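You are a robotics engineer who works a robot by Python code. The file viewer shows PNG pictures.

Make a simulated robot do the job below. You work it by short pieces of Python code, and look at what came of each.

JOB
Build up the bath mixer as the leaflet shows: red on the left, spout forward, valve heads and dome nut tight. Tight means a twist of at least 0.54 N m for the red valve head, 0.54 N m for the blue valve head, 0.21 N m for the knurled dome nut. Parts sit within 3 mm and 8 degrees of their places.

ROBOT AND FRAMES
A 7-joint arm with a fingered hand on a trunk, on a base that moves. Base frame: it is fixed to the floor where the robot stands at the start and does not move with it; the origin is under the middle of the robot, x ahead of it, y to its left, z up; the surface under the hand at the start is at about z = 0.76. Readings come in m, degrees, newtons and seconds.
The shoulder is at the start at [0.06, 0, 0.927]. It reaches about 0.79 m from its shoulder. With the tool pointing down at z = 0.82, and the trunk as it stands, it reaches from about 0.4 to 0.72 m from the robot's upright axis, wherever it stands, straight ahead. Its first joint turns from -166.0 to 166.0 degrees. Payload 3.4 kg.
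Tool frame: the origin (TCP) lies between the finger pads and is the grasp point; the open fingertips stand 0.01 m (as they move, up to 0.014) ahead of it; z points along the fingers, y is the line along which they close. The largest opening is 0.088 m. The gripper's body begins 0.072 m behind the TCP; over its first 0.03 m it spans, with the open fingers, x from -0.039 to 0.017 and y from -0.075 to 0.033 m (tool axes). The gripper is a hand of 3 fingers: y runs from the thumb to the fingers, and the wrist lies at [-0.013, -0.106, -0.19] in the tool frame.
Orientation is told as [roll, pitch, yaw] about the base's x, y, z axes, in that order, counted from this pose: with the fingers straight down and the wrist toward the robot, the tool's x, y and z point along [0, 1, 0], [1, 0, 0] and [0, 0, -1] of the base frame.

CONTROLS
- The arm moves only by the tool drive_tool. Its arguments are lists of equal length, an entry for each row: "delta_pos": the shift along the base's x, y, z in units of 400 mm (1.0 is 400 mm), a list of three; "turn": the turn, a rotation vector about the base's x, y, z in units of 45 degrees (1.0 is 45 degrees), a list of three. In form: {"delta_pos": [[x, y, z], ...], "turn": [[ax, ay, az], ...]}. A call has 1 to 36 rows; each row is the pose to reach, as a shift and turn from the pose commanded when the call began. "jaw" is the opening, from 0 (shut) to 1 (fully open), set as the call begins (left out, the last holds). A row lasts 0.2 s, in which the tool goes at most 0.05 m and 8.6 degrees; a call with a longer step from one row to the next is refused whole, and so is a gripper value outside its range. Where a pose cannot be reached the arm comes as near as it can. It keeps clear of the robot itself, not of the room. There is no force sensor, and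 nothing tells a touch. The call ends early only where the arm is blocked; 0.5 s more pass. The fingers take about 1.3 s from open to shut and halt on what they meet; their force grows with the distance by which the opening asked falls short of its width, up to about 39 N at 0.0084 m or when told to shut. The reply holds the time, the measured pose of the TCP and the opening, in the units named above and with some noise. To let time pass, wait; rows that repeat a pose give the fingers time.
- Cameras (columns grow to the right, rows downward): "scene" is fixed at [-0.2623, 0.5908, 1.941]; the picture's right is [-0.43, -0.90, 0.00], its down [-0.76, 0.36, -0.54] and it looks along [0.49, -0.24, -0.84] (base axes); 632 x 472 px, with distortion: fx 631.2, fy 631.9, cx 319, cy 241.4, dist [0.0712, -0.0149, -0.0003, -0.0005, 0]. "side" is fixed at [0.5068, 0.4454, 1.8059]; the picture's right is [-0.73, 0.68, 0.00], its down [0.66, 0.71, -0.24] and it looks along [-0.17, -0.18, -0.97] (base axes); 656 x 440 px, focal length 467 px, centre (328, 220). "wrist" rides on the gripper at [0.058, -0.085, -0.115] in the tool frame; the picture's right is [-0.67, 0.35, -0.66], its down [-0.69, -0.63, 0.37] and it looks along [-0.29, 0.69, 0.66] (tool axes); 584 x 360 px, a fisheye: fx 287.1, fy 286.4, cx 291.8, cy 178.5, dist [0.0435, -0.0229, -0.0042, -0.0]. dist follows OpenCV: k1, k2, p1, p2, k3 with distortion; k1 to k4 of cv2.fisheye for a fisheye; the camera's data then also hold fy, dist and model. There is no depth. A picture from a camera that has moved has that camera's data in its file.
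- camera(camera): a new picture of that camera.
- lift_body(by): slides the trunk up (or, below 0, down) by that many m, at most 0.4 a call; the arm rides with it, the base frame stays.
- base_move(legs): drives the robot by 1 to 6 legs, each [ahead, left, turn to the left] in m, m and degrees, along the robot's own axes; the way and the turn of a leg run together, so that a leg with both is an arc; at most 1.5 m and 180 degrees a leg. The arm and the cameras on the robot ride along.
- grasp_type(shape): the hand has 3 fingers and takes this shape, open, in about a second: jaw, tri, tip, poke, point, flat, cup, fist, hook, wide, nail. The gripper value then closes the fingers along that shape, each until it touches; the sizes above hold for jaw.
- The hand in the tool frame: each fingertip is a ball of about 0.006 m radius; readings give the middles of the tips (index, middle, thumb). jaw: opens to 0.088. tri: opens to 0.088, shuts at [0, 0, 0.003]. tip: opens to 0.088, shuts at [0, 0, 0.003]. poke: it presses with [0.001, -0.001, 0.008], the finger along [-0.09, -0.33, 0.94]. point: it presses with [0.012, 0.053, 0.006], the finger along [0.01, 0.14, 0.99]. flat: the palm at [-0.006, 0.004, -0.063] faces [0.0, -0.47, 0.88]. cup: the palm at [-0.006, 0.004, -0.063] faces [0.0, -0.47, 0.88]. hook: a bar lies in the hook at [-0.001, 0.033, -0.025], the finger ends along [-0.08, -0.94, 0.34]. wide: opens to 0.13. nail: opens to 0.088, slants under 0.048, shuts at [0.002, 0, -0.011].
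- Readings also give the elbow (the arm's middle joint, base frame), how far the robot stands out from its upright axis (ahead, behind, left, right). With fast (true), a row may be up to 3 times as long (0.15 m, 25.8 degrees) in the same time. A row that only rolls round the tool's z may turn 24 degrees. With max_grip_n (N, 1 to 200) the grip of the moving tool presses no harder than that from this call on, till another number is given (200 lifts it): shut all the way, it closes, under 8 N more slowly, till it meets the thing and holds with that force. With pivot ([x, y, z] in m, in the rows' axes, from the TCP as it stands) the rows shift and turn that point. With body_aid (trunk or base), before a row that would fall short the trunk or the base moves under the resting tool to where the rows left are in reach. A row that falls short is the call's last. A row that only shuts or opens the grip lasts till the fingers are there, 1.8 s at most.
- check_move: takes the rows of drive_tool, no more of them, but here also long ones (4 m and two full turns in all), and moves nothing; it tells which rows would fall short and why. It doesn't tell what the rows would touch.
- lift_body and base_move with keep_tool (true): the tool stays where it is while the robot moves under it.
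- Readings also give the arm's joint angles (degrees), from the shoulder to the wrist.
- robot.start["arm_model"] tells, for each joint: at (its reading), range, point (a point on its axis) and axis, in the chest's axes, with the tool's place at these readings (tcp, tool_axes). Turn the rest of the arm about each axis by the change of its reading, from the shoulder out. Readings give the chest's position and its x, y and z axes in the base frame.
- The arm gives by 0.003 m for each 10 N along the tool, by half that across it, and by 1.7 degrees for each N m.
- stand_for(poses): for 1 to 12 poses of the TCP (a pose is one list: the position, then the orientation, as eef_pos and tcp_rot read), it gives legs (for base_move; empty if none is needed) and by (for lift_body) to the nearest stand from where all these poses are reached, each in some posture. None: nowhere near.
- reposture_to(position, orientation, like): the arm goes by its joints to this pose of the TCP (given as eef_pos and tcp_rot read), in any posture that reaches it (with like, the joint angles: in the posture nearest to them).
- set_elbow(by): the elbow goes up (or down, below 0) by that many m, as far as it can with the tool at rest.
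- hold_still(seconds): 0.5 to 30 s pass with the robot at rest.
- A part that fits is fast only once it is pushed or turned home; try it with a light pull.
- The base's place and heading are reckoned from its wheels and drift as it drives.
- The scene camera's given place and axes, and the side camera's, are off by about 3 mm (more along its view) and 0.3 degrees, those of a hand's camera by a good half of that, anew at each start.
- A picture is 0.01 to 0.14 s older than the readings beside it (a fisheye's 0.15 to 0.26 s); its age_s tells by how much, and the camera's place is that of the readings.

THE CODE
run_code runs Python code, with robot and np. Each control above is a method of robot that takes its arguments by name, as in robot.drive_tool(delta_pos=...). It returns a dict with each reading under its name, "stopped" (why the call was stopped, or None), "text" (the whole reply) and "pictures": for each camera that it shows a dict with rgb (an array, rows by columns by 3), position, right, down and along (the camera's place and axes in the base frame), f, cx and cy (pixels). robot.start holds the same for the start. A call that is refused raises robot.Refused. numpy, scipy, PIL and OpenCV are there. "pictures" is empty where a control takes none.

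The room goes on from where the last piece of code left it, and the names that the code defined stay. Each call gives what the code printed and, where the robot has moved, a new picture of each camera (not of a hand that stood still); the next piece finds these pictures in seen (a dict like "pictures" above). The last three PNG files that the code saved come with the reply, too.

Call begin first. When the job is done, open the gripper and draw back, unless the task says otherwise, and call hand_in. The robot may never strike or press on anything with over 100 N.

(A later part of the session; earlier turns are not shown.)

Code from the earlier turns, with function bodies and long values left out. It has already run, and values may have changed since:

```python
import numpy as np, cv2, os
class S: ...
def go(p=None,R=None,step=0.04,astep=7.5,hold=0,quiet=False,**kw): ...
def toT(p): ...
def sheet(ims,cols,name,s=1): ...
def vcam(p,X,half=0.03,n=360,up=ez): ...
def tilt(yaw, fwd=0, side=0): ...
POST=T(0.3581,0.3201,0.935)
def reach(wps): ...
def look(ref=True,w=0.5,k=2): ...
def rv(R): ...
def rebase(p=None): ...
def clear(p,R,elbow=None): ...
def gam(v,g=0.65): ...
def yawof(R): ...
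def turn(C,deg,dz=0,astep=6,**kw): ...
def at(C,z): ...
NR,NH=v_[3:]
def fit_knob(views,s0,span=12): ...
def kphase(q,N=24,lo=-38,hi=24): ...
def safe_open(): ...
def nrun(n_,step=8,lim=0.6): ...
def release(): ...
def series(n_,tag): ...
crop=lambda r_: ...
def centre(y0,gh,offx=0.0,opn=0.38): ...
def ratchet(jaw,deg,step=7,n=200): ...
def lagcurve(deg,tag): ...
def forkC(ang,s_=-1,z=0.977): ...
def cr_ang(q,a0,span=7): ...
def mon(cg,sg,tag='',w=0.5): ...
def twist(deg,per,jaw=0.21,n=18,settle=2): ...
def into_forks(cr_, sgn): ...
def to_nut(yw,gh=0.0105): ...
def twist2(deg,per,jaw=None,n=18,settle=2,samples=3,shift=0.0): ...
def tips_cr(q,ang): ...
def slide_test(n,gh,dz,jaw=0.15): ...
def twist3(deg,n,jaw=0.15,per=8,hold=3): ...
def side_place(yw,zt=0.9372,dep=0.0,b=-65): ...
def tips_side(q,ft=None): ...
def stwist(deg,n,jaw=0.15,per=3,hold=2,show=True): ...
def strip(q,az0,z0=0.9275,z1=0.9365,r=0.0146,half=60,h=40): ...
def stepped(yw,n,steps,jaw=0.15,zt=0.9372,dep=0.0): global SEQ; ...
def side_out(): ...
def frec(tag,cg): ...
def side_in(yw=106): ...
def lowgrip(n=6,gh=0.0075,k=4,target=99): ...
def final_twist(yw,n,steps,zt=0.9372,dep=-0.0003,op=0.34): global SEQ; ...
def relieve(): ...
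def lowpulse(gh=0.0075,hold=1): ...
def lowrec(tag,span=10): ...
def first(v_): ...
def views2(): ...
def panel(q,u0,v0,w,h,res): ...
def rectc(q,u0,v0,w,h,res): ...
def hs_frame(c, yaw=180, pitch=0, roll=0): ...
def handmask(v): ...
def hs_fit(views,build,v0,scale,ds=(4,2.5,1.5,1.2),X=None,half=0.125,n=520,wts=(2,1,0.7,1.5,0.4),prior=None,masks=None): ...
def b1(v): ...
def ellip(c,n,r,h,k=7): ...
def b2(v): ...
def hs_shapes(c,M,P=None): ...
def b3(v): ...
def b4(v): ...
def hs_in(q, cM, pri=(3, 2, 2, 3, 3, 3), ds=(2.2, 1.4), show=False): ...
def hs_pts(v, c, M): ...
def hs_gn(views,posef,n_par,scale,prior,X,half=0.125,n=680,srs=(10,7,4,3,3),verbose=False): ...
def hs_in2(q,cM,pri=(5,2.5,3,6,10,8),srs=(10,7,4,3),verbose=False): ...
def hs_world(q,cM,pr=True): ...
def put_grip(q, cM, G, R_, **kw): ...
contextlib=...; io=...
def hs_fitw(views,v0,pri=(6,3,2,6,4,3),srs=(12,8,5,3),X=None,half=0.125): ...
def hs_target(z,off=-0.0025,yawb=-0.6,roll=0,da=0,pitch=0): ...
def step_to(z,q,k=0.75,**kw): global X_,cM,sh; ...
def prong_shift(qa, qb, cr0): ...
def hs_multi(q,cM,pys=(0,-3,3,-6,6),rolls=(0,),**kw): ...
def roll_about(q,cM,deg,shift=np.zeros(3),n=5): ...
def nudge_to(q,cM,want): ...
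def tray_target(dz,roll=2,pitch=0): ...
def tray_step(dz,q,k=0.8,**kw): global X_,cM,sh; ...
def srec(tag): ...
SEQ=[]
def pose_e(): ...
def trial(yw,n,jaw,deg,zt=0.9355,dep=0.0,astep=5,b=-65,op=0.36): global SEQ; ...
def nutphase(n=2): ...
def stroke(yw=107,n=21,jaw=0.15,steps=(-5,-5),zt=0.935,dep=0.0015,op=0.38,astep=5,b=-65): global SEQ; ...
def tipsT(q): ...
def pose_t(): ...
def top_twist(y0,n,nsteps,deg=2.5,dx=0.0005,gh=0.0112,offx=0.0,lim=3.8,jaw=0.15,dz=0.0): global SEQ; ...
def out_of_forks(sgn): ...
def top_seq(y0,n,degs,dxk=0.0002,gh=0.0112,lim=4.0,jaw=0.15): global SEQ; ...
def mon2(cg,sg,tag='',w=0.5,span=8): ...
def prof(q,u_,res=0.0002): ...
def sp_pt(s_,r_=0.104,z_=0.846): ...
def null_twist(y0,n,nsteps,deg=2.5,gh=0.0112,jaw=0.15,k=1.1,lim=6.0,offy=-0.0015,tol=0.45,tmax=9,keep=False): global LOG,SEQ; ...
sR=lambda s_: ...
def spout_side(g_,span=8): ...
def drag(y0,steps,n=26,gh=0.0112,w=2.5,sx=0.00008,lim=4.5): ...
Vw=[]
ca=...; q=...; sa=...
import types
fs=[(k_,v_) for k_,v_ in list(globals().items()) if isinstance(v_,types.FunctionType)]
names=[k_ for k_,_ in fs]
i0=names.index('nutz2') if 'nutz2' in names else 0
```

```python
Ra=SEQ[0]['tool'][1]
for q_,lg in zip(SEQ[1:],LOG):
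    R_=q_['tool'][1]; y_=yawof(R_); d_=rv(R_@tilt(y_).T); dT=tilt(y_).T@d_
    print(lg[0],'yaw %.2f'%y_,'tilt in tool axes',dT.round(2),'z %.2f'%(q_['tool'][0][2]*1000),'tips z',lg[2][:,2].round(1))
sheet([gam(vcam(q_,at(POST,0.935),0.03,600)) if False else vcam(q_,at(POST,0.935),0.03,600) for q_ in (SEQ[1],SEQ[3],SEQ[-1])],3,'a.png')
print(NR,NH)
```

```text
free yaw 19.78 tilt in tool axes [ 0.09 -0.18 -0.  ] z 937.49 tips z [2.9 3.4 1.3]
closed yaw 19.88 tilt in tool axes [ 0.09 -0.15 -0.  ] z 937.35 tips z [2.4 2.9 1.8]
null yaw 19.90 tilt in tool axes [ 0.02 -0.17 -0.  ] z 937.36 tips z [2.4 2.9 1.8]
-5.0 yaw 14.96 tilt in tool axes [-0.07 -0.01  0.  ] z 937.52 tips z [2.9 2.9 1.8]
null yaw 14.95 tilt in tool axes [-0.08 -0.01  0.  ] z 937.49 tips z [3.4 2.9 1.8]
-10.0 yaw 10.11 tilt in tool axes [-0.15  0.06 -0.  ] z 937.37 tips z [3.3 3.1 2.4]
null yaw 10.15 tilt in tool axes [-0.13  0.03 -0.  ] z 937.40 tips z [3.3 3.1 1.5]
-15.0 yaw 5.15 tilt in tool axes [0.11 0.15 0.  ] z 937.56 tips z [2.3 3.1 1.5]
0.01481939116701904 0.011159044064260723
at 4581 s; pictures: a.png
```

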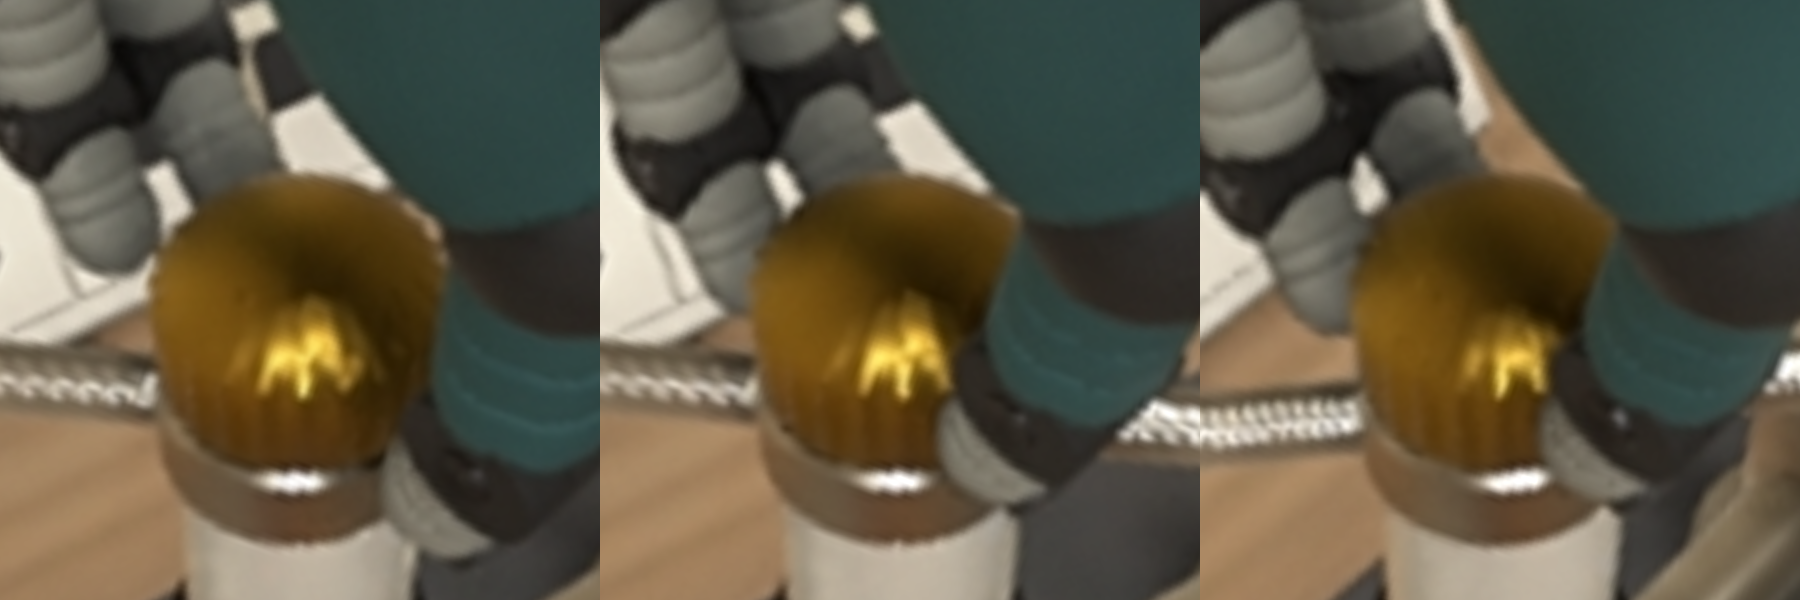

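```python
def fork_pose(c_,sx,dy): 
    R_=tilt(108.7+c_+dy); return at(POST,0.972)+R_@np.array([sx*1e-3,0,0]),R_
def fstep(d_,a_,tag=''):
    global ca,sa,q
    turn(at(POST,0),d_,astep=a_); q,ca,sa=mon2(ca+d_,sa+0.8*d_,tag,span=6); return q
go(*fork_pose(-134.8,0,0),quiet=True,step=0.002,astep=2); q,ca,sa=mon2(ca,sa,'centred',span=4)
go(*fork_pose(-134.8,-5.0,6.0),quiet=True,step=0.002,astep=2); q,ca,sa=mon2(ca,sa,'thumb',span=4)
for k_ in range(5): fstep(4,0.4,str(k_))
```

```text
centred yaw -26.1 lag -0.01 lm 93 | cradle -134.1 (0.44) spout -28.7 phase -3.3 (0.022) | tips x [ 7.5 -7.8 -0.3] 
thumb yaw -20.1 lag 0.01 lm 102 | cradle -134.8 (0.43) spout -29.2 phase -1.4 (0.018) | tips x [ 7.5 -7.2  1. ] 
0 yaw -16.1 lag -0.00 lm 111 | cradle -130.3 (0.44) spout -27.6 phase 0.4 (0.020) | tips x [ 7.5 -7.2  1. ] 
1 yaw -12.1 lag -0.18 lm 120 | cradle -126.3 (0.43) spout -23.9 phase 2.8 (0.019) | tips x [ 7.5 -7.2 -0.5] 
2 yaw -8.1 lag -0.24 lm 121 | cradle -123.8 (0.42) spout -21.1 phase 6.3 (0.019) | tips x [ 7.5 -7.2  1.3] 
3 yaw -4.1 lag -0.10 lm 128 | cradle -119.3 (0.43) spout -16.3 phase -4.7 (0.016) | tips x [ 7.5 -7.2  1.3] 
4 yaw -0.1 lag -0.24 lm 130 | cradle -115.3 (0.44) spout -13.1 phase -0.5 (0.016) | tips x [ 7.5 -7.2  1.3]
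at 4598 s; pictures: scene, wrist, side
```

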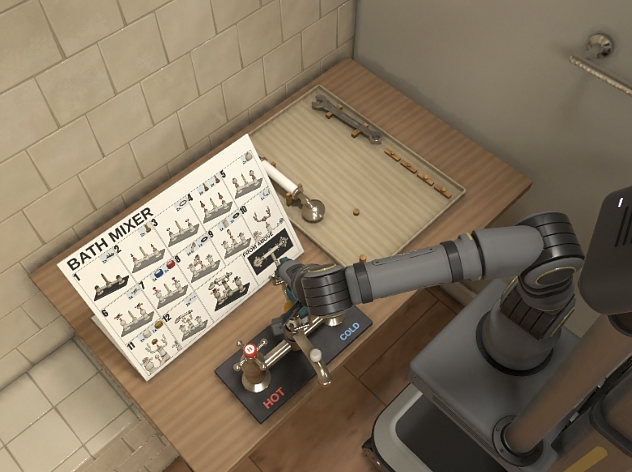

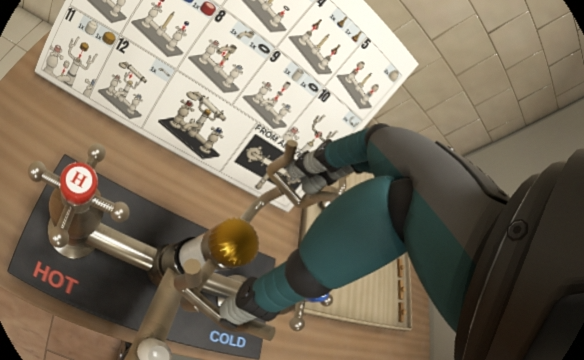

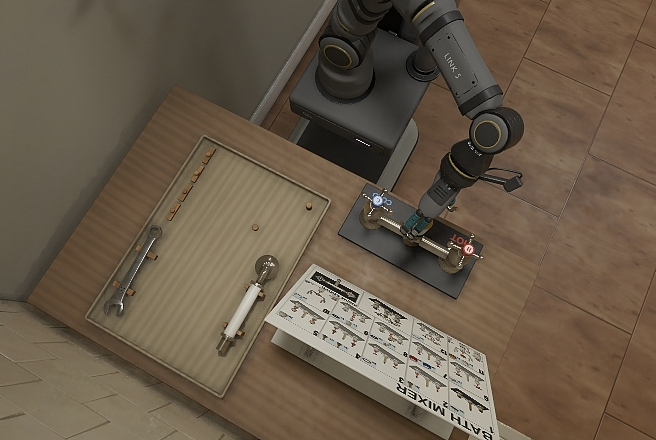

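```python
for k_ in range(3): fstep(3.59,0.1,str(k_))
```

```text
0 yaw 3.5 lag -0.10 lm 128 | cradle -113.0 (0.44) spout -9.2 phase 1.8 (0.017) | tips x [ 7.5 -7.2  1.3] 
1 yaw 7.1 lag -0.45 lm 127 | cradle -107.9 (0.47) spout -6.5 phase 5.5 (0.014) | tips x [ 7.5 -7.2  1.3] 
2 yaw 10.7 lag -0.30 lm 126 | cradle -105.3 (0.47) spout -2.4 phase -5.9 (0.012) | tips x [ 7.5 -7.2  1.3] 
at 4622 s; pictures: scene, wrist, side
```

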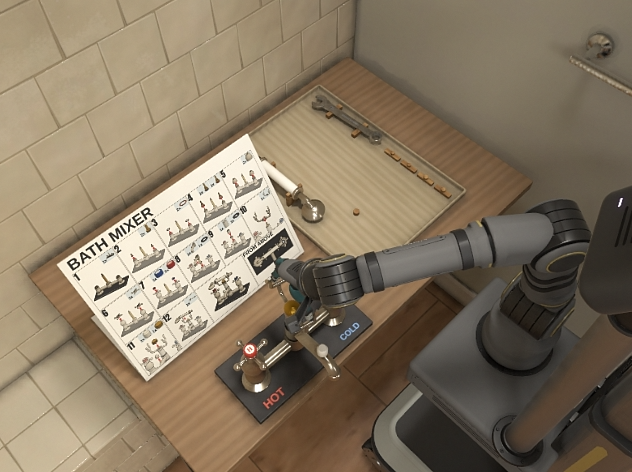

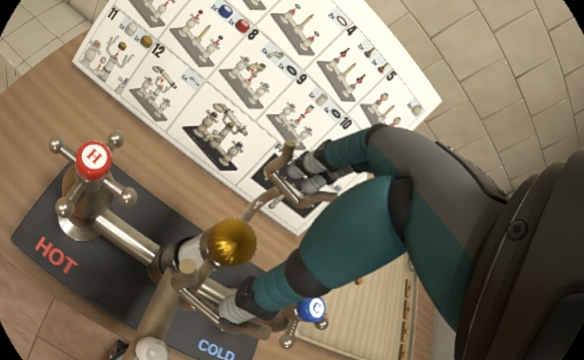

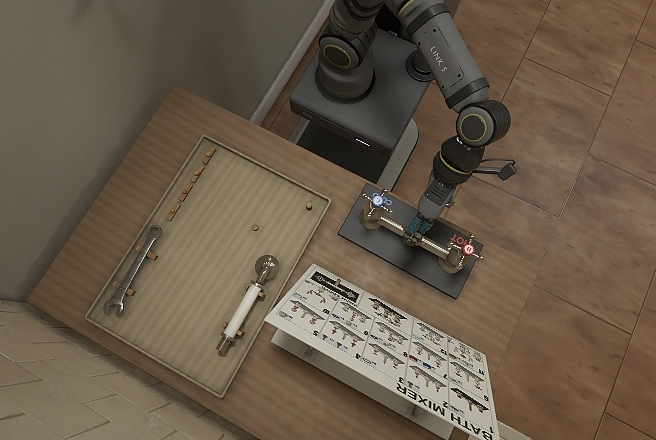

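```python
go(*fork_pose(-105.0,0,0),quiet=True,step=0.002,astep=2); q,ca,sa=mon2(ca,sa,'centred',span=4); rebase(q)
go(*fork_pose(-105.0,0,0),quiet=True); q,e0=pose_t(); print(e0.round(2))
for z_ in (0.966,0.963,0.960):
    go(at(POST,z_),S.R,quiet=True,step=0.002); q,e_=pose_t(); ft=np.array(S.last['fingertips'])*1000
    print(z_,(e_-e0).round(2),'true z %.1f'%(q['tool'][0][2]*1000),'tips',ft.round(1).tolist(),'phase %.1f'%kphase(q)[0])
sheet([vcam(q,at(POST,0.955),0.075,700)],1,'a.png')
```

```text
centred yaw 3.7 lag -0.08 lm 125 | cradle -105.5 (0.43) spout -2.8 phase 7.4 (0.016) | tips x [ 7.5 -7.2 -0.6] 
[-0.11 -0.12  0.69 -0.72]
0.966 [ 0.01 -0.17 -0.93  0.28] true z 966.4 tips [[7.5, 48.3, 3.5], [-7.2, 47.5, 3.0], [-0.6, -48.7, 2.3]] phase 7.3
0.963 [ 0.02 -0.77 -0.67 -0.41] true z 964.1 tips [[7.5, 48.3, 3.5], [-7.2, 47.5, 3.0], [-0.6, -48.7, 2.3]] phase 7.2
0.96 [-0.03 -0.41 -0.65 -2.6 ] true z 963.3 tips [[7.5, 48.3, 3.5], [-6.5, 49.2, 3.4], [-0.2, -49.1, 2.1]] phase 6.8
at 4629 s; pictures: scene, wrist, side, a.png
```

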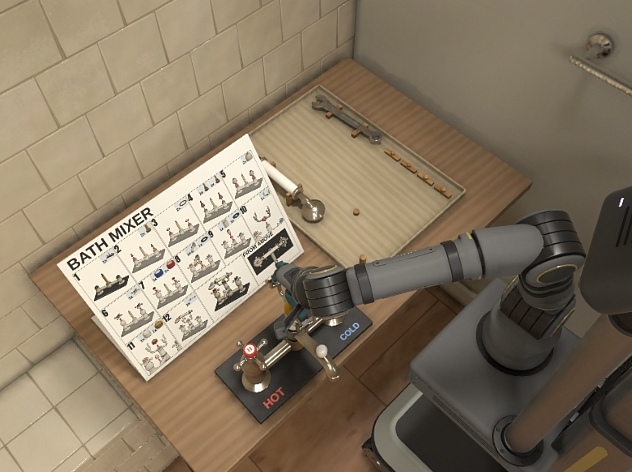

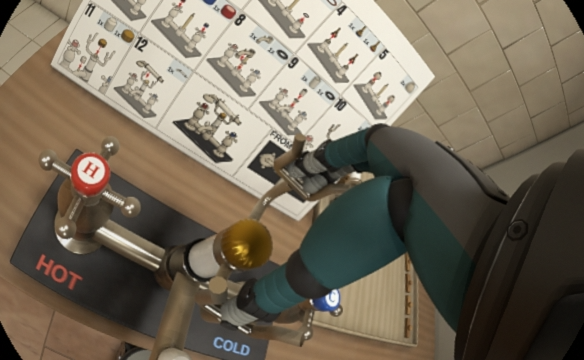

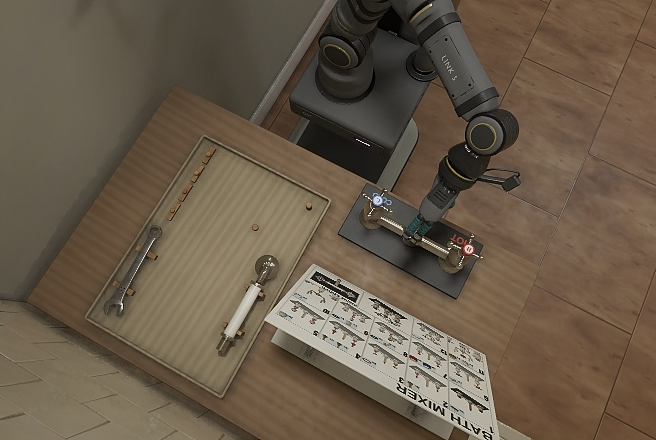

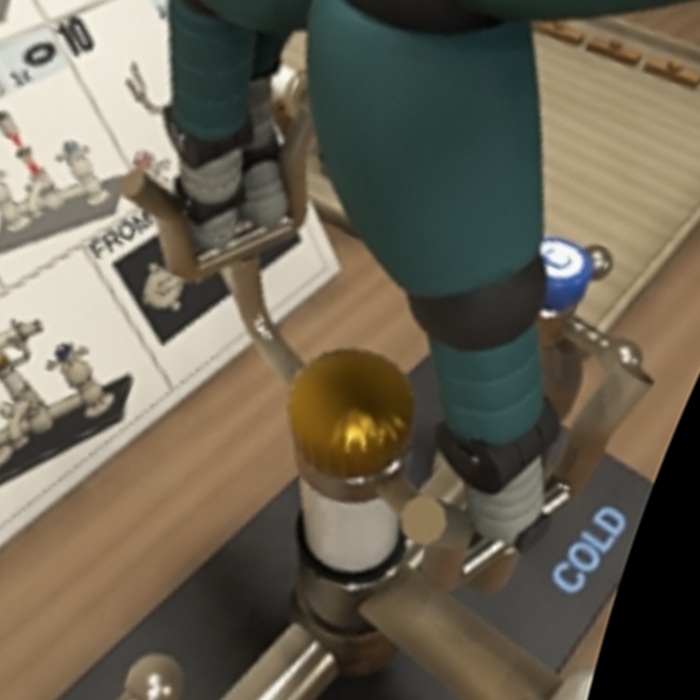

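```python
def pstep(d_,a_,tag='',rs=0.7):
    global ca,sa,q
    if d_: turn(at(POST,0),d_,astep=a_)
    q=look(); e_=S.R.T@(q['tool'][0]-S.p)*1000; r_=S.R.T@rv(q['tool'][1]@S.R.T); ft=np.array(S.last['fingertips'])*1000
    with contextlib.redirect_stdout(io.StringIO()): sa=fit_knob([q],sa+rs*d_,max(4,abs(d_)*0.8))[0]
    ca,cs_=cr_ang(q,yawof(S.R)-108.7,6); ph,am,_=kphase(q)
    print(tag,'yaw %.1f rot %s e %s z %.1f | cradle %.1f (%.2f) spout %.1f phase %.1f (%.3f) | tips x %s y %s'%(yawof(S.R),r_.round(2),e_.round(1),q['tool'][0][2]*1000,ca,cs_,sa,ph,am,ft[:,0].round(1),ft[:,1].round(1)),S.last['stopped'] or '')
    return e_,ft
go(at(POST,0.957),S.R,quiet=True,step=0.002); pstep(0,1,'press')
for k_ in range(4):
    e_,ft=pstep(4,1,str(k_))
    if abs(ft[2,1]+48.7)>3 or abs(ft[0,1]-48.3)>3: print('slid'); break
```

```text
press yaw 3.7 rot [-0.14  0.21  0.11] e [-0.7  0.1 -5.8] z 962.8 | cradle -105.0 (0.39) spout -3.1 phase 7.1 (0.018) | tips x [ 7.5 -6.5 -0.2] y [ 48.3  49.2 -49.1] 
0 yaw 7.7 rot [-0.29  0.19  0.01] e [-1.1 -0.2 -5.9] z 962.9 | cradle -102.2 (0.42) spout -3.1 phase 6.9 (0.019) | tips x [ 7.5 -6.5 -0.2] y [ 48.3  49.2 -49.1] 
1 yaw 11.7 rot [-0.25  0.15 -0.06] e [-0.5  0.  -5.9] z 962.9 | cradle -97.0 (0.43) spout -3.5 phase 6.8 (0.015) | tips x [ 7.5 -7.  -0.2] y [ 48.3  48.  -49.1] 
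2 yaw 15.7 rot [-0.32  0.34  0.06] e [-1.5  0.3 -5.9] z 962.9 | cradle -94.3 (0.44) spout -2.9 phase 6.8 (0.011) | tips x [ 7.5 -7.  -0.2] y [ 48.3  48.  -49.1] 
3 yaw 19.7 rot [-0.22  0.32  0.02] e [-1.1 -0.8 -6. ] z 963.0 | cradle -90.5 (0.45) spout -1.3 phase 6.5 (0.009) | tips x [ 7.5 -7.5 -0.2] y [ 48.3  49.  -49.1]
at 4638 s; pictures: scene, wrist, side
```

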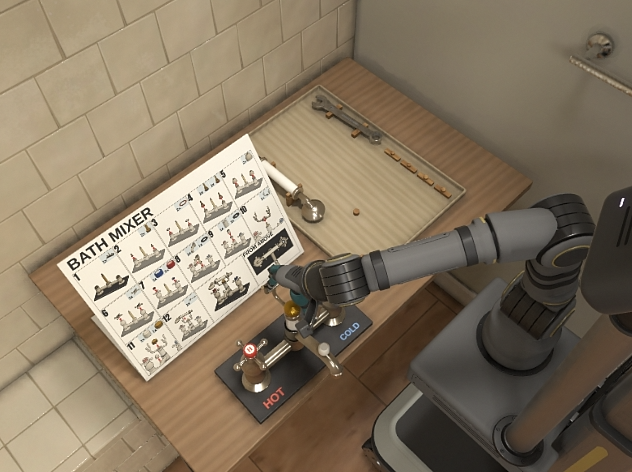

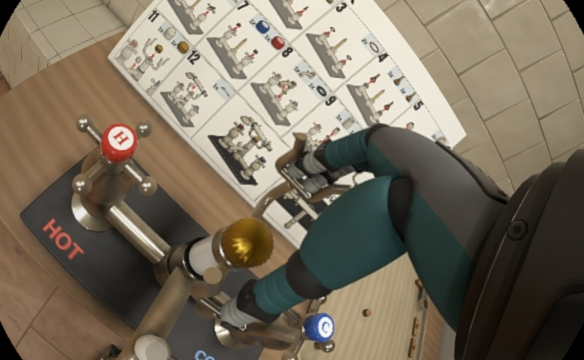

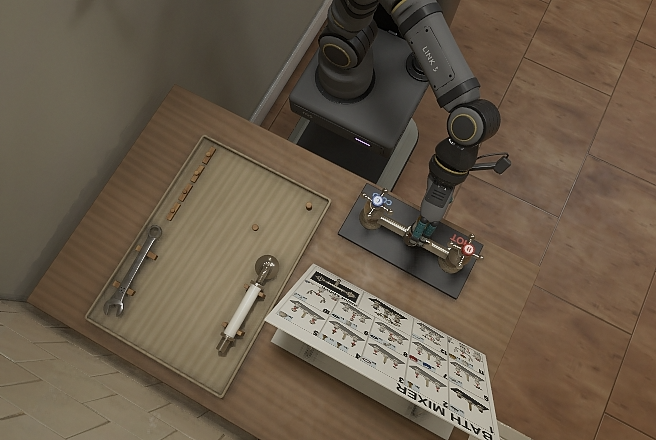

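```python
go(at(POST,0.960),S.R,quiet=True,step=0.002); pstep(0,1,'ease')
for k_ in range(5):
    e_,ft=pstep(6,1.5,str(k_),rs=0.5)
    if abs(ft[2,1]+48.7)>3 or abs(ft[0,1]-48.3)>3: print('slid'); break
```

```text
ease yaw 19.7 rot [-0.16  0.14  0.04] e [-0.7 -0.6 -3.5] z 963.5 | cradle -89.8 (0.44) spout -0.6 phase 6.1 (0.012) | tips x [ 7.5 -7.6 -0.2] y [ 48.3  48.7 -49.1] 
0 yaw 25.7 rot [-0.4   0.17  0.08] e [-0.7 -0.7 -3.5] z 963.5 | cradle -86.0 (0.43) spout 2.9 phase 6.3 (0.009) | tips x [ 6.5 -7.6 -0.2] y [ 47.1  48.7 -49.1] 
1 yaw 31.7 rot [-0.37  0.18  0.01] e [-0.7 -0.  -3.4] z 963.4 | cradle -80.0 (0.42) spout 8.1 phase 6.1 (0.007) | tips x [ 7.  -7.  -0.2] y [ 47.1  47.6 -49.1] 
2 yaw 37.7 rot [-0.04 -0.14  0.01] e [-1.2 -0.1 -3.7] z 963.7 | cradle -74.5 (0.40) spout 14.3 phase -3.7 (0.004) | tips x [ 7.  -8.2 -0.2] y [ 47.1  49.4 -49.1] 
3 yaw 43.7 rot [0.01 0.06 0.12] e [-2.2 -0.4 -3.6] z 963.6 | cradle -69.3 (0.42) spout 19.8 phase -1.4 (0.007) | tips x [ 6.9 -8.2 -0.2] y [ 48.2  49.4 -49.1] 
4 yaw 49.7 rot [0.03 0.06 0.31] e [-1.8  0.1 -3.7] z 963.7 | cradle -63.2 (0.43) spout 25.3 phase 2.5 (0.005) | tips x [ 7.4 -6.2 -0.2] y [ 46.9  48.8 -49.1]
at 4650 s; pictures: scene, wrist, side
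```

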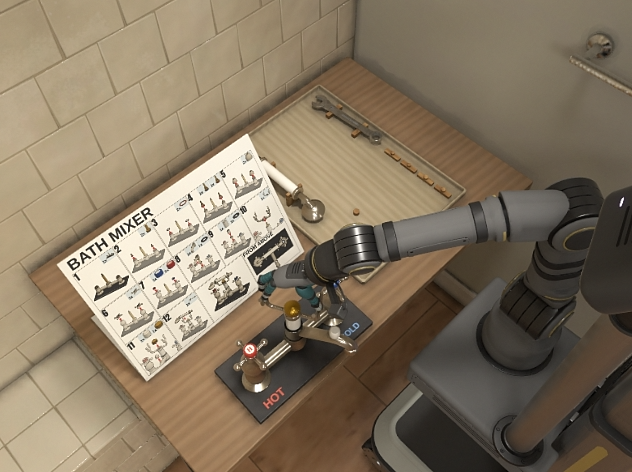

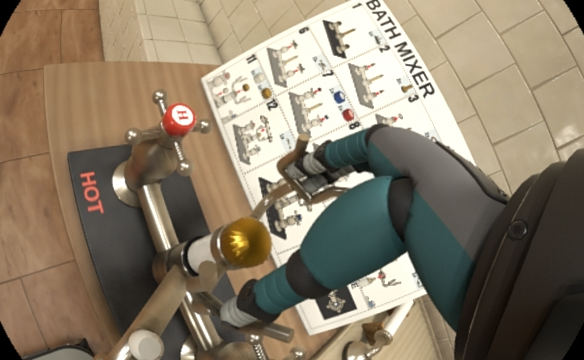

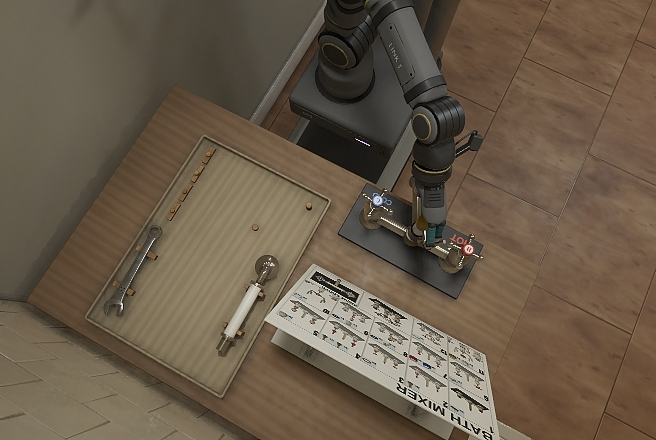

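```python
go(at(POST,0.9586),S.R,quiet=True,step=0.002); pstep(0,1,'14N')
for k_ in range(4):
    e_,ft=pstep(5,1.5,str(k_),rs=0.5)
    if abs(ft[2,1]+48.7)>3 or abs(ft[0,1]-48.3)>3: print('slid'); break
sheet([vcam(q,at(POST,0.93),0.1,700)],1,'a.png')
```

```text
14N yaw 49.7 rot [-0.02  0.16  0.26] e [-0.7 -0.1 -4.8] z 963.4 | cradle -60.2 (0.42) spout 28.7 phase 1.4 (0.008) | tips x [ 6.9 -6.2 -0.2] y [ 47.8  48.8 -49.1] 
0 yaw 54.7 rot [-0.24  0.38  0.12] e [-1.7 -0.1 -4.8] z 963.4 | cradle -56.5 (0.43) spout 32.3 phase 1.7 (0.006) | tips x [ 7.2 -6.2 -0.2] y [ 47.7  48.8 -49.1] 
1 yaw 59.7 rot [-0.03  0.37  0.  ] e [-1.8 -0.7 -4.5] z 963.1 | cradle -53.0 (0.45) spout 36.8 phase 2.4 (0.005) | tips x [ 6.8 -6.2 -0.2] y [ 46.6  48.8 -49.1] 
2 yaw 64.7 rot [-0.33  0.34  0.13] e [-2.2 -0.4 -4.4] z 963.0 | cradle -48.2 (0.43) spout 41.6 phase 3.3 (0.007) | tips x [ 6.8 -6.2 -0.2] y [ 46.6  48.8 -49.1] 
3 yaw 69.7 rot [-0.35  0.08  0.11] e [-1.7 -0.9 -4.7] z 963.3 | cradle -44.3 (0.43) spout 45.5 phase 2.3 (0.005) | tips x [ 6.8 -6.2 -0.2] y [ 46.6  48.8 -49.1]
at 4660 s; pictures: scene, wrist, side, a.png
```

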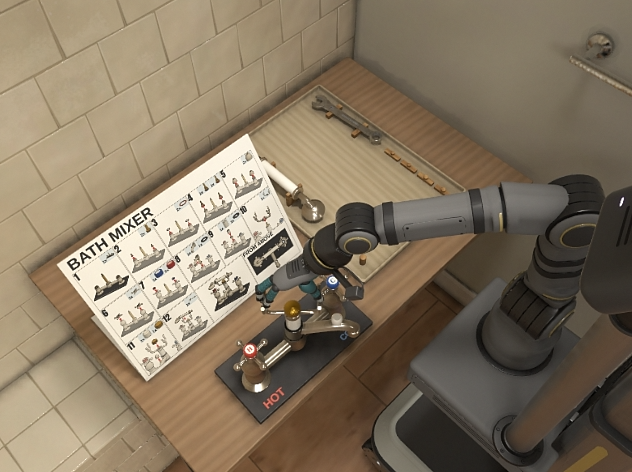

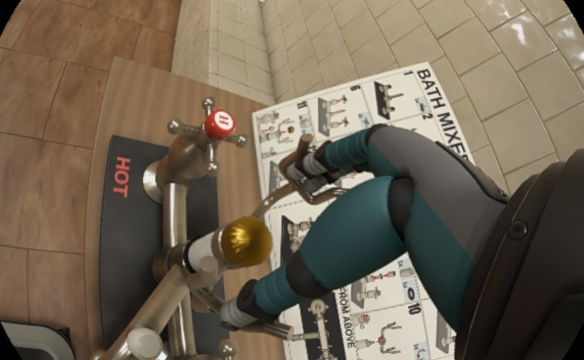

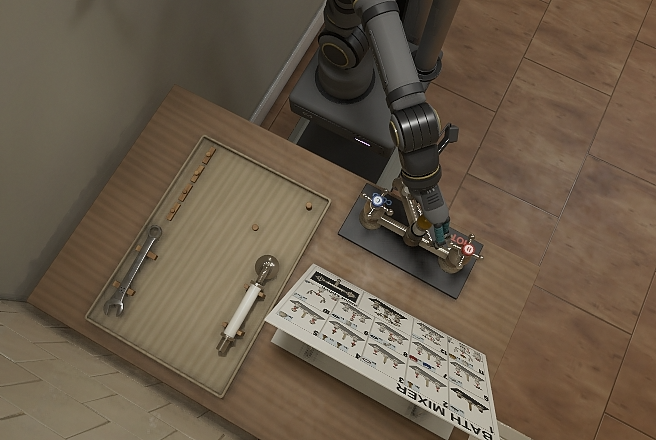

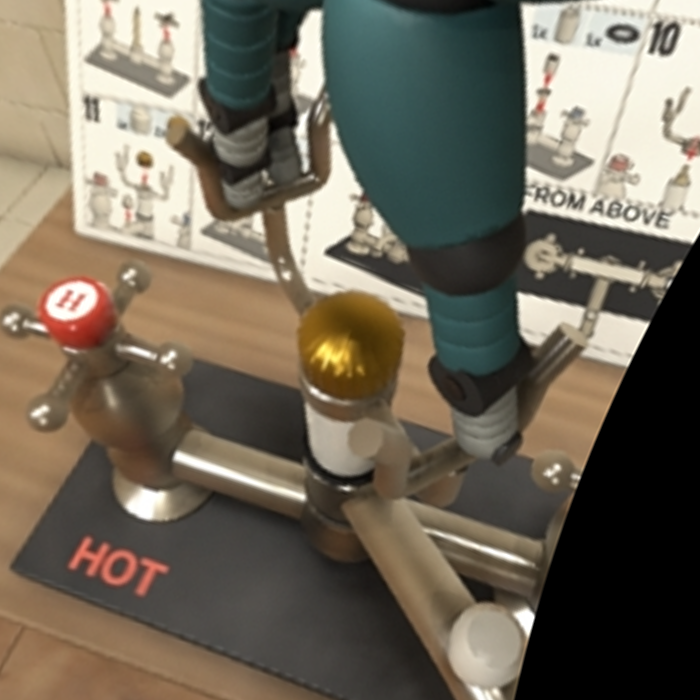

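```python
go(at(POST,0.9562),S.R,quiet=True,step=0.002); pstep(0,1,'20N')
for k_ in range(6):
    e_,ft=pstep(5,1.5,str(k_),rs=0.4)
    if abs(ft[2,1]+48.7)>3 or abs(ft[0,1]-48.3)>3.5: print('slid'); break
    if sa>56: print('spout far'); break
sheet([vcam(q,at(POST,0.93),0.1,700)],1,'a.png')
```

```text
20N yaw 69.7 rot [-0.53  0.26  0.05] e [-2.1 -0.3 -6. ] z 962.2 | cradle -41.3 (0.43) spout 45.2 phase 2.6 (0.008) | tips x [ 6.8 -8.3 -0.2] y [ 46.6  49.1 -49.1] 
0 yaw 74.7 rot [-0.33  0.14  0.2 ] e [-1.6 -0.9 -5. ] z 961.2 | cradle -39.0 (0.48) spout 49.5 phase 2.2 (0.013) | tips x [ 6.8 -8.3 -0.2] y [ 46.6  49.1 -49.1] 
1 yaw 79.7 rot [-0.35  0.32  0.08] e [-1.7 -0.  -6.5] z 962.7 | cradle -31.5 (0.49) spout 54.6 phase 2.6 (0.013) | tips x [ 6.8 -7.4 -0.2] y [ 46.6  48.7 -49.1] 
2 yaw 84.7 rot [-0.15  0.29  0.12] e [-1.2 -0.1 -5.8] z 962.0 | cradle -26.3 (0.50) spout 60.5 phase 1.3 (0.015) | tips x [ 6.8 -6.2 -0.2] y [ 46.6  49.6 -49.1] 
spout far
at 4671 s; pictures: scene, wrist, side, a.png
```

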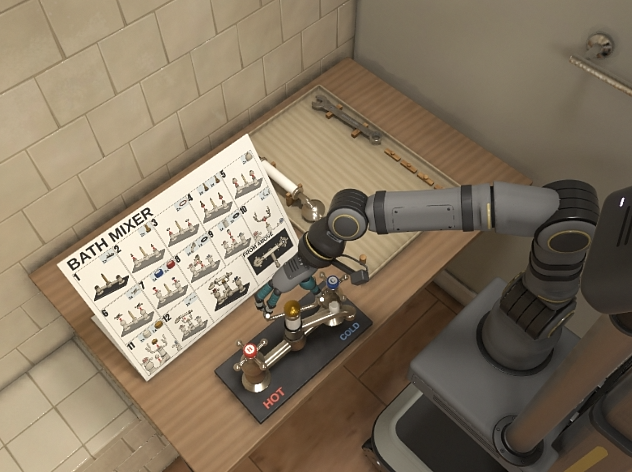

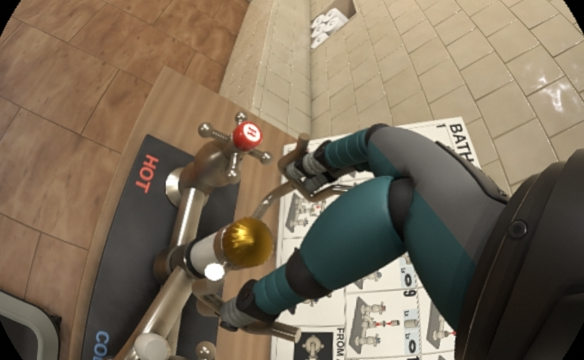

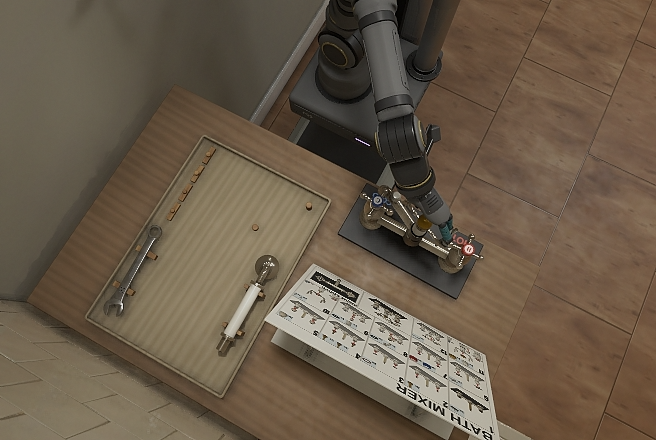

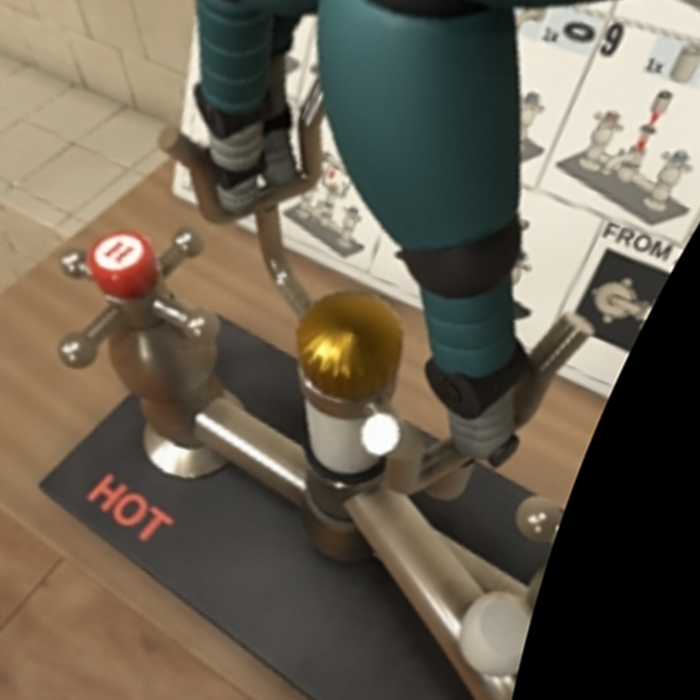

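```python
for ymax in (160,170,178,185):
    ok,tx=reach([(at(POST,0.957),tilt(y_)) for y_ in np.arange(90,ymax+0.1,(ymax-90)/8)]); print(ymax,ok,'' if ok else tx[:300])
go(at(POST,0.9575),S.R,quiet=True,step=0.002)
for k_ in range(5):
    e_,ft=pstep(5 if k_<3 else 10,1.5,str(k_),rs=0.3 if k_<2 else 0)
    if abs(ft[2,1]+48.7)>3 or abs(ft[0,1]-48.3)>3.5 or S.last['stopped']: print('slid'); break
sheet([vcam(q,at(POST,0.90),0.13,700)],1,'a.png')
```

```text
160 True 
170 True 
178 True 
185 True 
0 yaw 89.7 rot [-0.34  0.17 -0.04] e [-1.2 -0.4 -5.1] z 962.6 | cradle -21.3 (0.49) spout 66.0 phase 0.9 (0.015) | tips x [ 6.9 -6.7 -0.2] y [ 46.7  49.1 -49.1] 
1 yaw 94.7 rot [-0.4   0.06  0.26] e [-1.8 -0.3 -5.4] z 962.9 | cradle -19.3 (0.48) spout 70.3 phase 1.0 (0.012) | tips x [ 6.9 -6.7 -0.2] y [ 46.7  49.1 -49.1] 
2 yaw 99.7 rot [-0.19  0.14  0.21] e [-1.4 -0.1 -5.2] z 962.7 | cradle -13.5 (0.49) spout 70.4 phase 1.2 (0.014) | tips x [ 6.9 -6.7 -0.2] y [ 46.7  49.1 -49.1] 
3 yaw 109.7 rot [-0.27  0.12  0.24] e [-0.9 -1.1 -5. ] z 962.5 | cradle -2.8 (0.48) spout 69.9 phase 5.3 (0.008) | tips x [ 6.9 -7.4 -0.2] y [ 46.7  50.1 -49.1] 
4 yaw 119.7 rot [-0.34 -0.09  0.06] e [-0.9 -0.6 -5.1] z 962.6 | cradle 7.7 (0.51) spout 70.2 phase 7.2 (0.009) | tips x [ 6.9 -6.1 -0.2] y [ 46.7  49.1 -49.1]
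at 4683 s; pictures: scene, wrist, side, a.png
```

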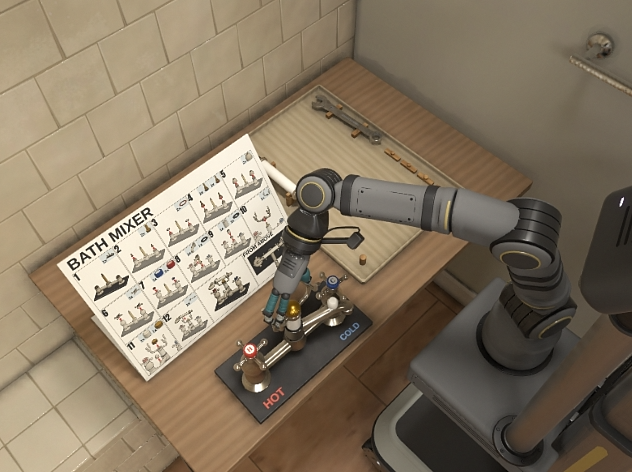

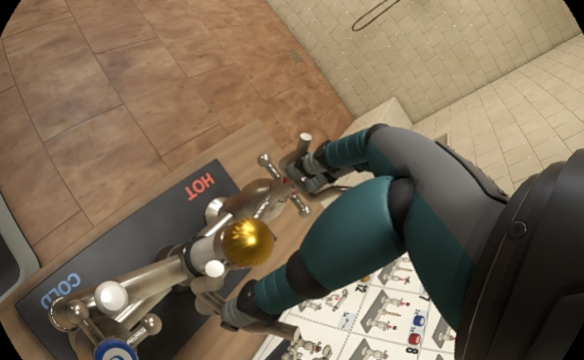

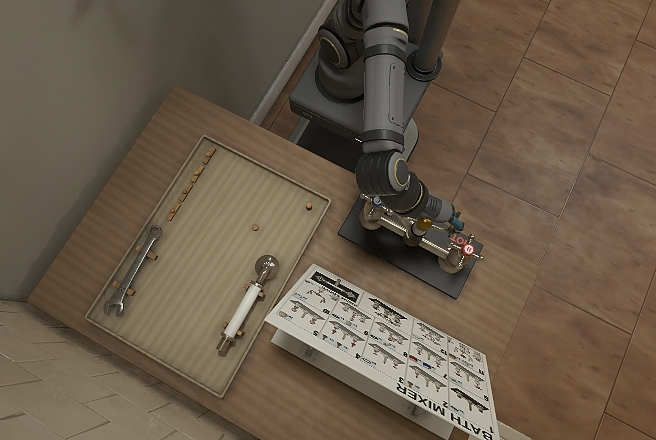

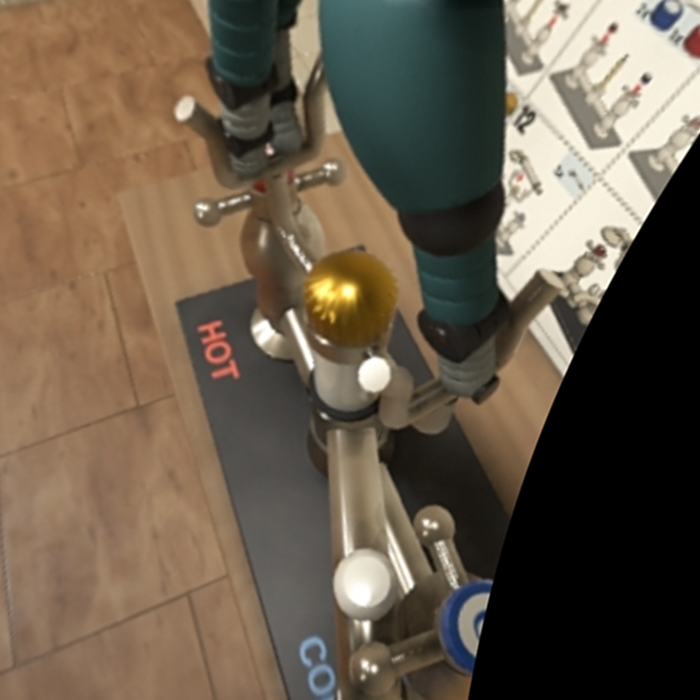

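```python
print(clear(at(POST,0.957),tilt(184)))
go(at(POST,0.9565),S.R,quiet=True,step=0.002)
for k_ in range(6):
    e_,ft=pstep(10.7,2,str(k_),rs=0)
    if abs(ft[2,1]+48.7)>3 or abs(ft[0,1]-48.3)>3.5 or S.last['stopped']: print('slid'); break
sheet([vcam(q,at(POST,0.90),0.13,700)],1,'a.png')
```

```text
{'cam': np.float64(0.202), 'wrist': np.float64(0.176), 'body': np.float64(0.197), 'fore': np.float64(0.186), 'tips': np.float64(0.173)}
0 yaw 130.4 rot [-0.42 -0.18  0.35] e [-1.5 -1.  -5.9] z 962.4 | cradle 18.4 (0.49) spout 70.5 phase -7.4 (0.008) | tips x [ 6.9 -7.1 -0.2] y [ 46.7  50.4 -49.1] 
1 yaw 141.1 rot [-0.11  0.06 -0.01] e [-0.7 -0.1 -6.2] z 962.7 | cradle 30.4 (0.46) spout 70.8 phase 7.4 (0.008) | tips x [ 6.9 -7.1 -0.2] y [ 47.1  48.9 -49.1] 
2 yaw 151.8 rot [-0.13  0.15  0.2 ] e [ 1.4  0.4 -7.3] z 963.8 | cradle 42.6 (0.36) spout 70.1 phase -0.4 (0.001) | tips x [ 6.9 -7.  -0.2] y [ 47.1  50.2 -49.1] 
3 yaw 162.5 rot [0.14 0.18 0.12] e [ 0.7 -0.2 -6.8] z 963.3 | cradle 55.3 (0.40) spout 69.7 phase -1.7 (0.007) | tips x [ 7.1 -7.  -0.2] y [ 48.2  50.2 -49.1] 
4 yaw 173.2 rot [-0.12  0.15  0.12] e [ 1.2  0.6 -7. ] z 963.5 | cradle 67.7 (0.43) spout 70.4 phase 0.1 (0.008) | tips x [ 7.1 -6.8 -0.2] y [ 48.2  48.6 -49.1] 
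5 yaw -176.1 rot [ 0.06  0.32 -0.2 ] e [ 1.7  0.6 -7.2] z 963.7 | cradle -278.8 (0.43) spout 71.4 phase 5.5 (0.014) | tips x [ 7.1 -6.8 -0.2] y [ 48.2  48.6 -49.1]
at 4704 s; pictures: scene, wrist, side, a.png
```

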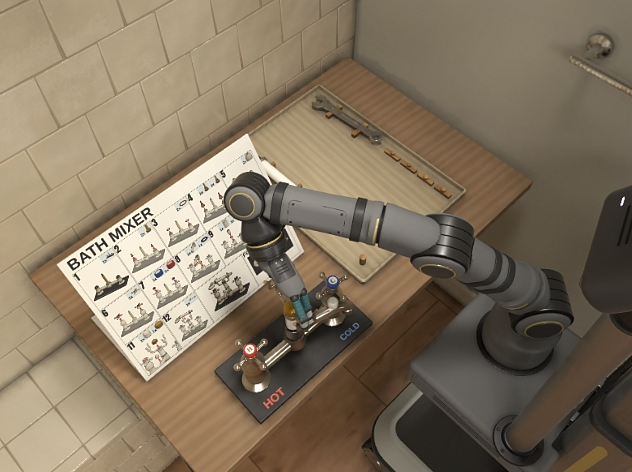

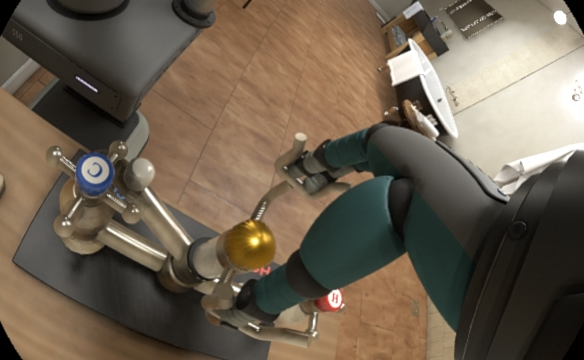

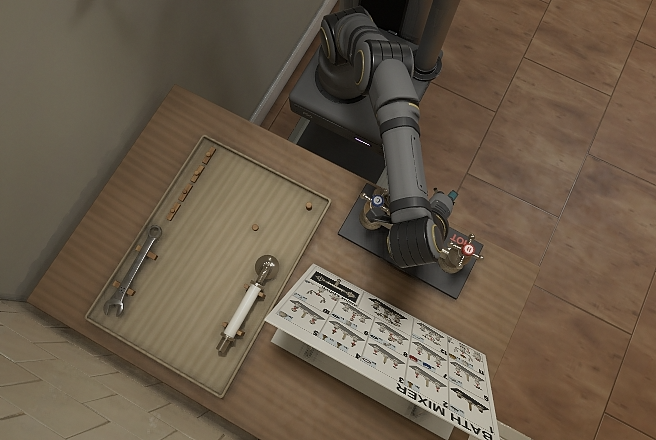

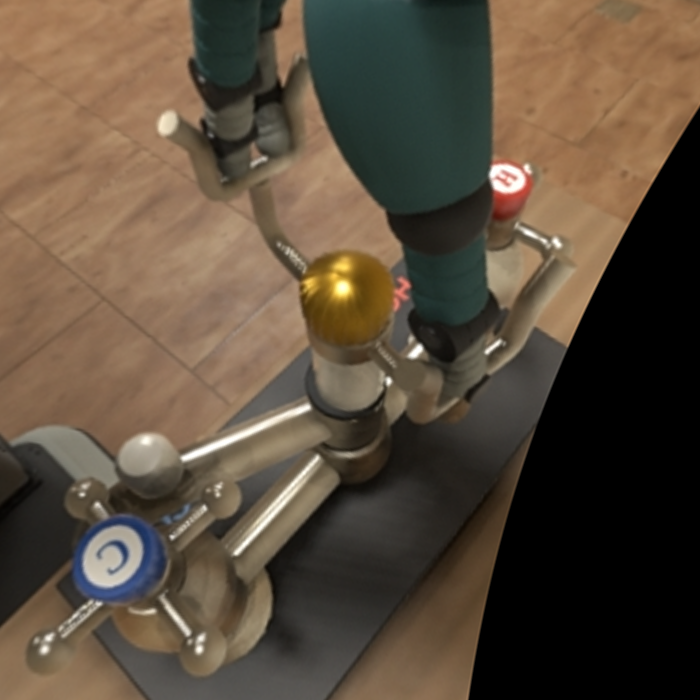

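```python
go(at(POST,0.972),S.R,quiet=True,step=0.004)
go(at(POST,0.972)+tilt(182)@np.array([0.003,0,0]),tilt(177),quiet=True,astep=2)
ca=72.0; sa=70.3
for k_ in range(6):
    turn(at(POST,0),-10,astep=2); q,ca,sa=mon2(yawof(S.R)-104,sa-8,'%d'%k_,span=8)
```

```text
0 yaw 167.0 lag 0.07 lm 0 | cradle 62.5 (0.41) spout 65.7 phase -4.7 (0.013) | tips x [ 7.1 -6.5 -1.5] 
1 yaw 157.0 lag -0.11 lm 2 | cradle 52.0 (0.45) spout 62.4 phase 2.2 (0.013) | tips x [ 7.1 -6.5 -1.5] 
2 yaw 147.0 lag 0.01 lm 16 | cradle 42.5 (0.43) spout 60.1 phase -4.3 (0.007) | tips x [ 7.1 -6.5 -0.1] 
3 yaw 137.0 lag 0.03 lm 39 | cradle 30.5 (0.46) spout 57.6 phase 0.8 (0.005) | tips x [ 7.1 -6.5 -0.4] 
4 yaw 127.0 lag -0.14 lm 39 | cradle 22.2 (0.53) spout 55.0 phase 6.2 (0.002) | tips x [ 7.1 -6.5 -0.2] 
5 yaw 117.0 lag -0.13 lm 36 | cradle 12.5 (0.52) spout 52.2 phase -3.9 (0.004) | tips x [ 7.1 -6.5  0.2]
at 4721 s; pictures: scene, wrist, side
```

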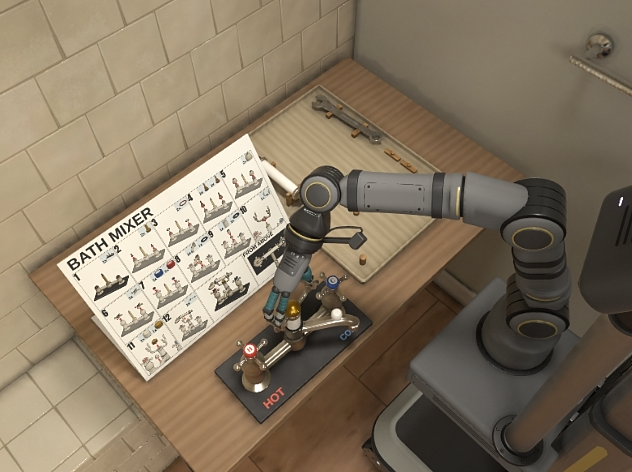

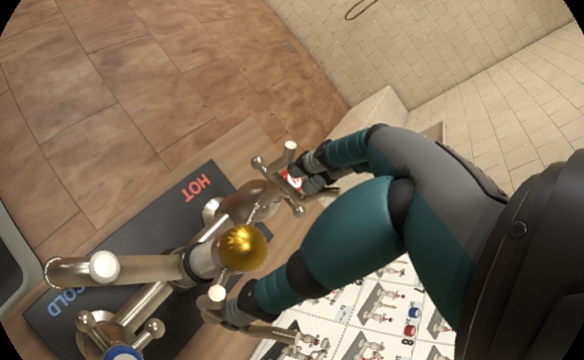

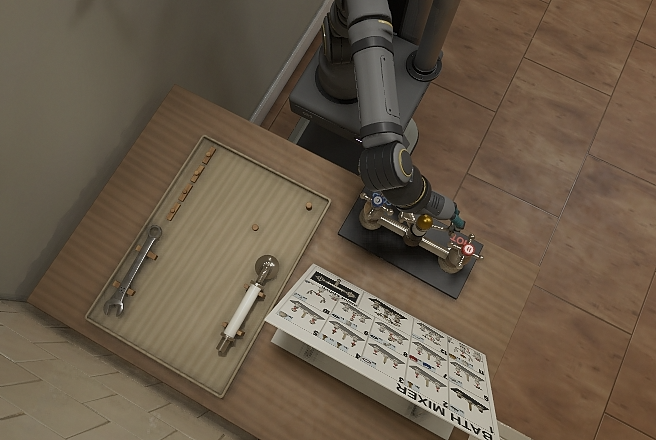

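```python
for k_ in range(6):
    turn(at(POST,0),-6,astep=2); q,ca,sa=mon2(yawof(S.R)-104.5,sa-2,'%d'%k_,span=5)
```

```text
0 yaw 111.0 lag 0.04 lm 35 | cradle 7.7 (0.52) spout 50.8 phase 5.0 (0.006) | tips x [ 7.1 -6.5 -1.3] 
1 yaw 105.0 lag 0.13 lm 33 | cradle -0.2 (0.49) spout 49.1 phase 6.8 (0.005) | tips x [ 7.1 -7.  -1.3] 
2 yaw 99.0 lag 0.16 lm 28 | cradle -4.8 (0.49) spout 47.7 phase 5.2 (0.008) | tips x [ 7.1 -7.7  0.3] 
3 yaw 93.0 lag 0.23 lm 29 | cradle -12.0 (0.48) spout 46.7 phase 6.9 (0.007) | tips x [ 7.1 -7.2 -1.2] 
4 yaw 87.0 lag 0.10 lm 27 | cradle -18.8 (0.47) spout 45.8 phase 6.4 (0.011) | tips x [ 7.1 -7.1 -0.9] 
5 yaw 81.0 lag 0.12 lm 28 | cradle -24.2 (0.49) spout 44.7 phase 6.4 (0.014) | tips x [ 7.1 -6.9 -1. ]
at 4730 s; pictures: scene, wrist, side
```

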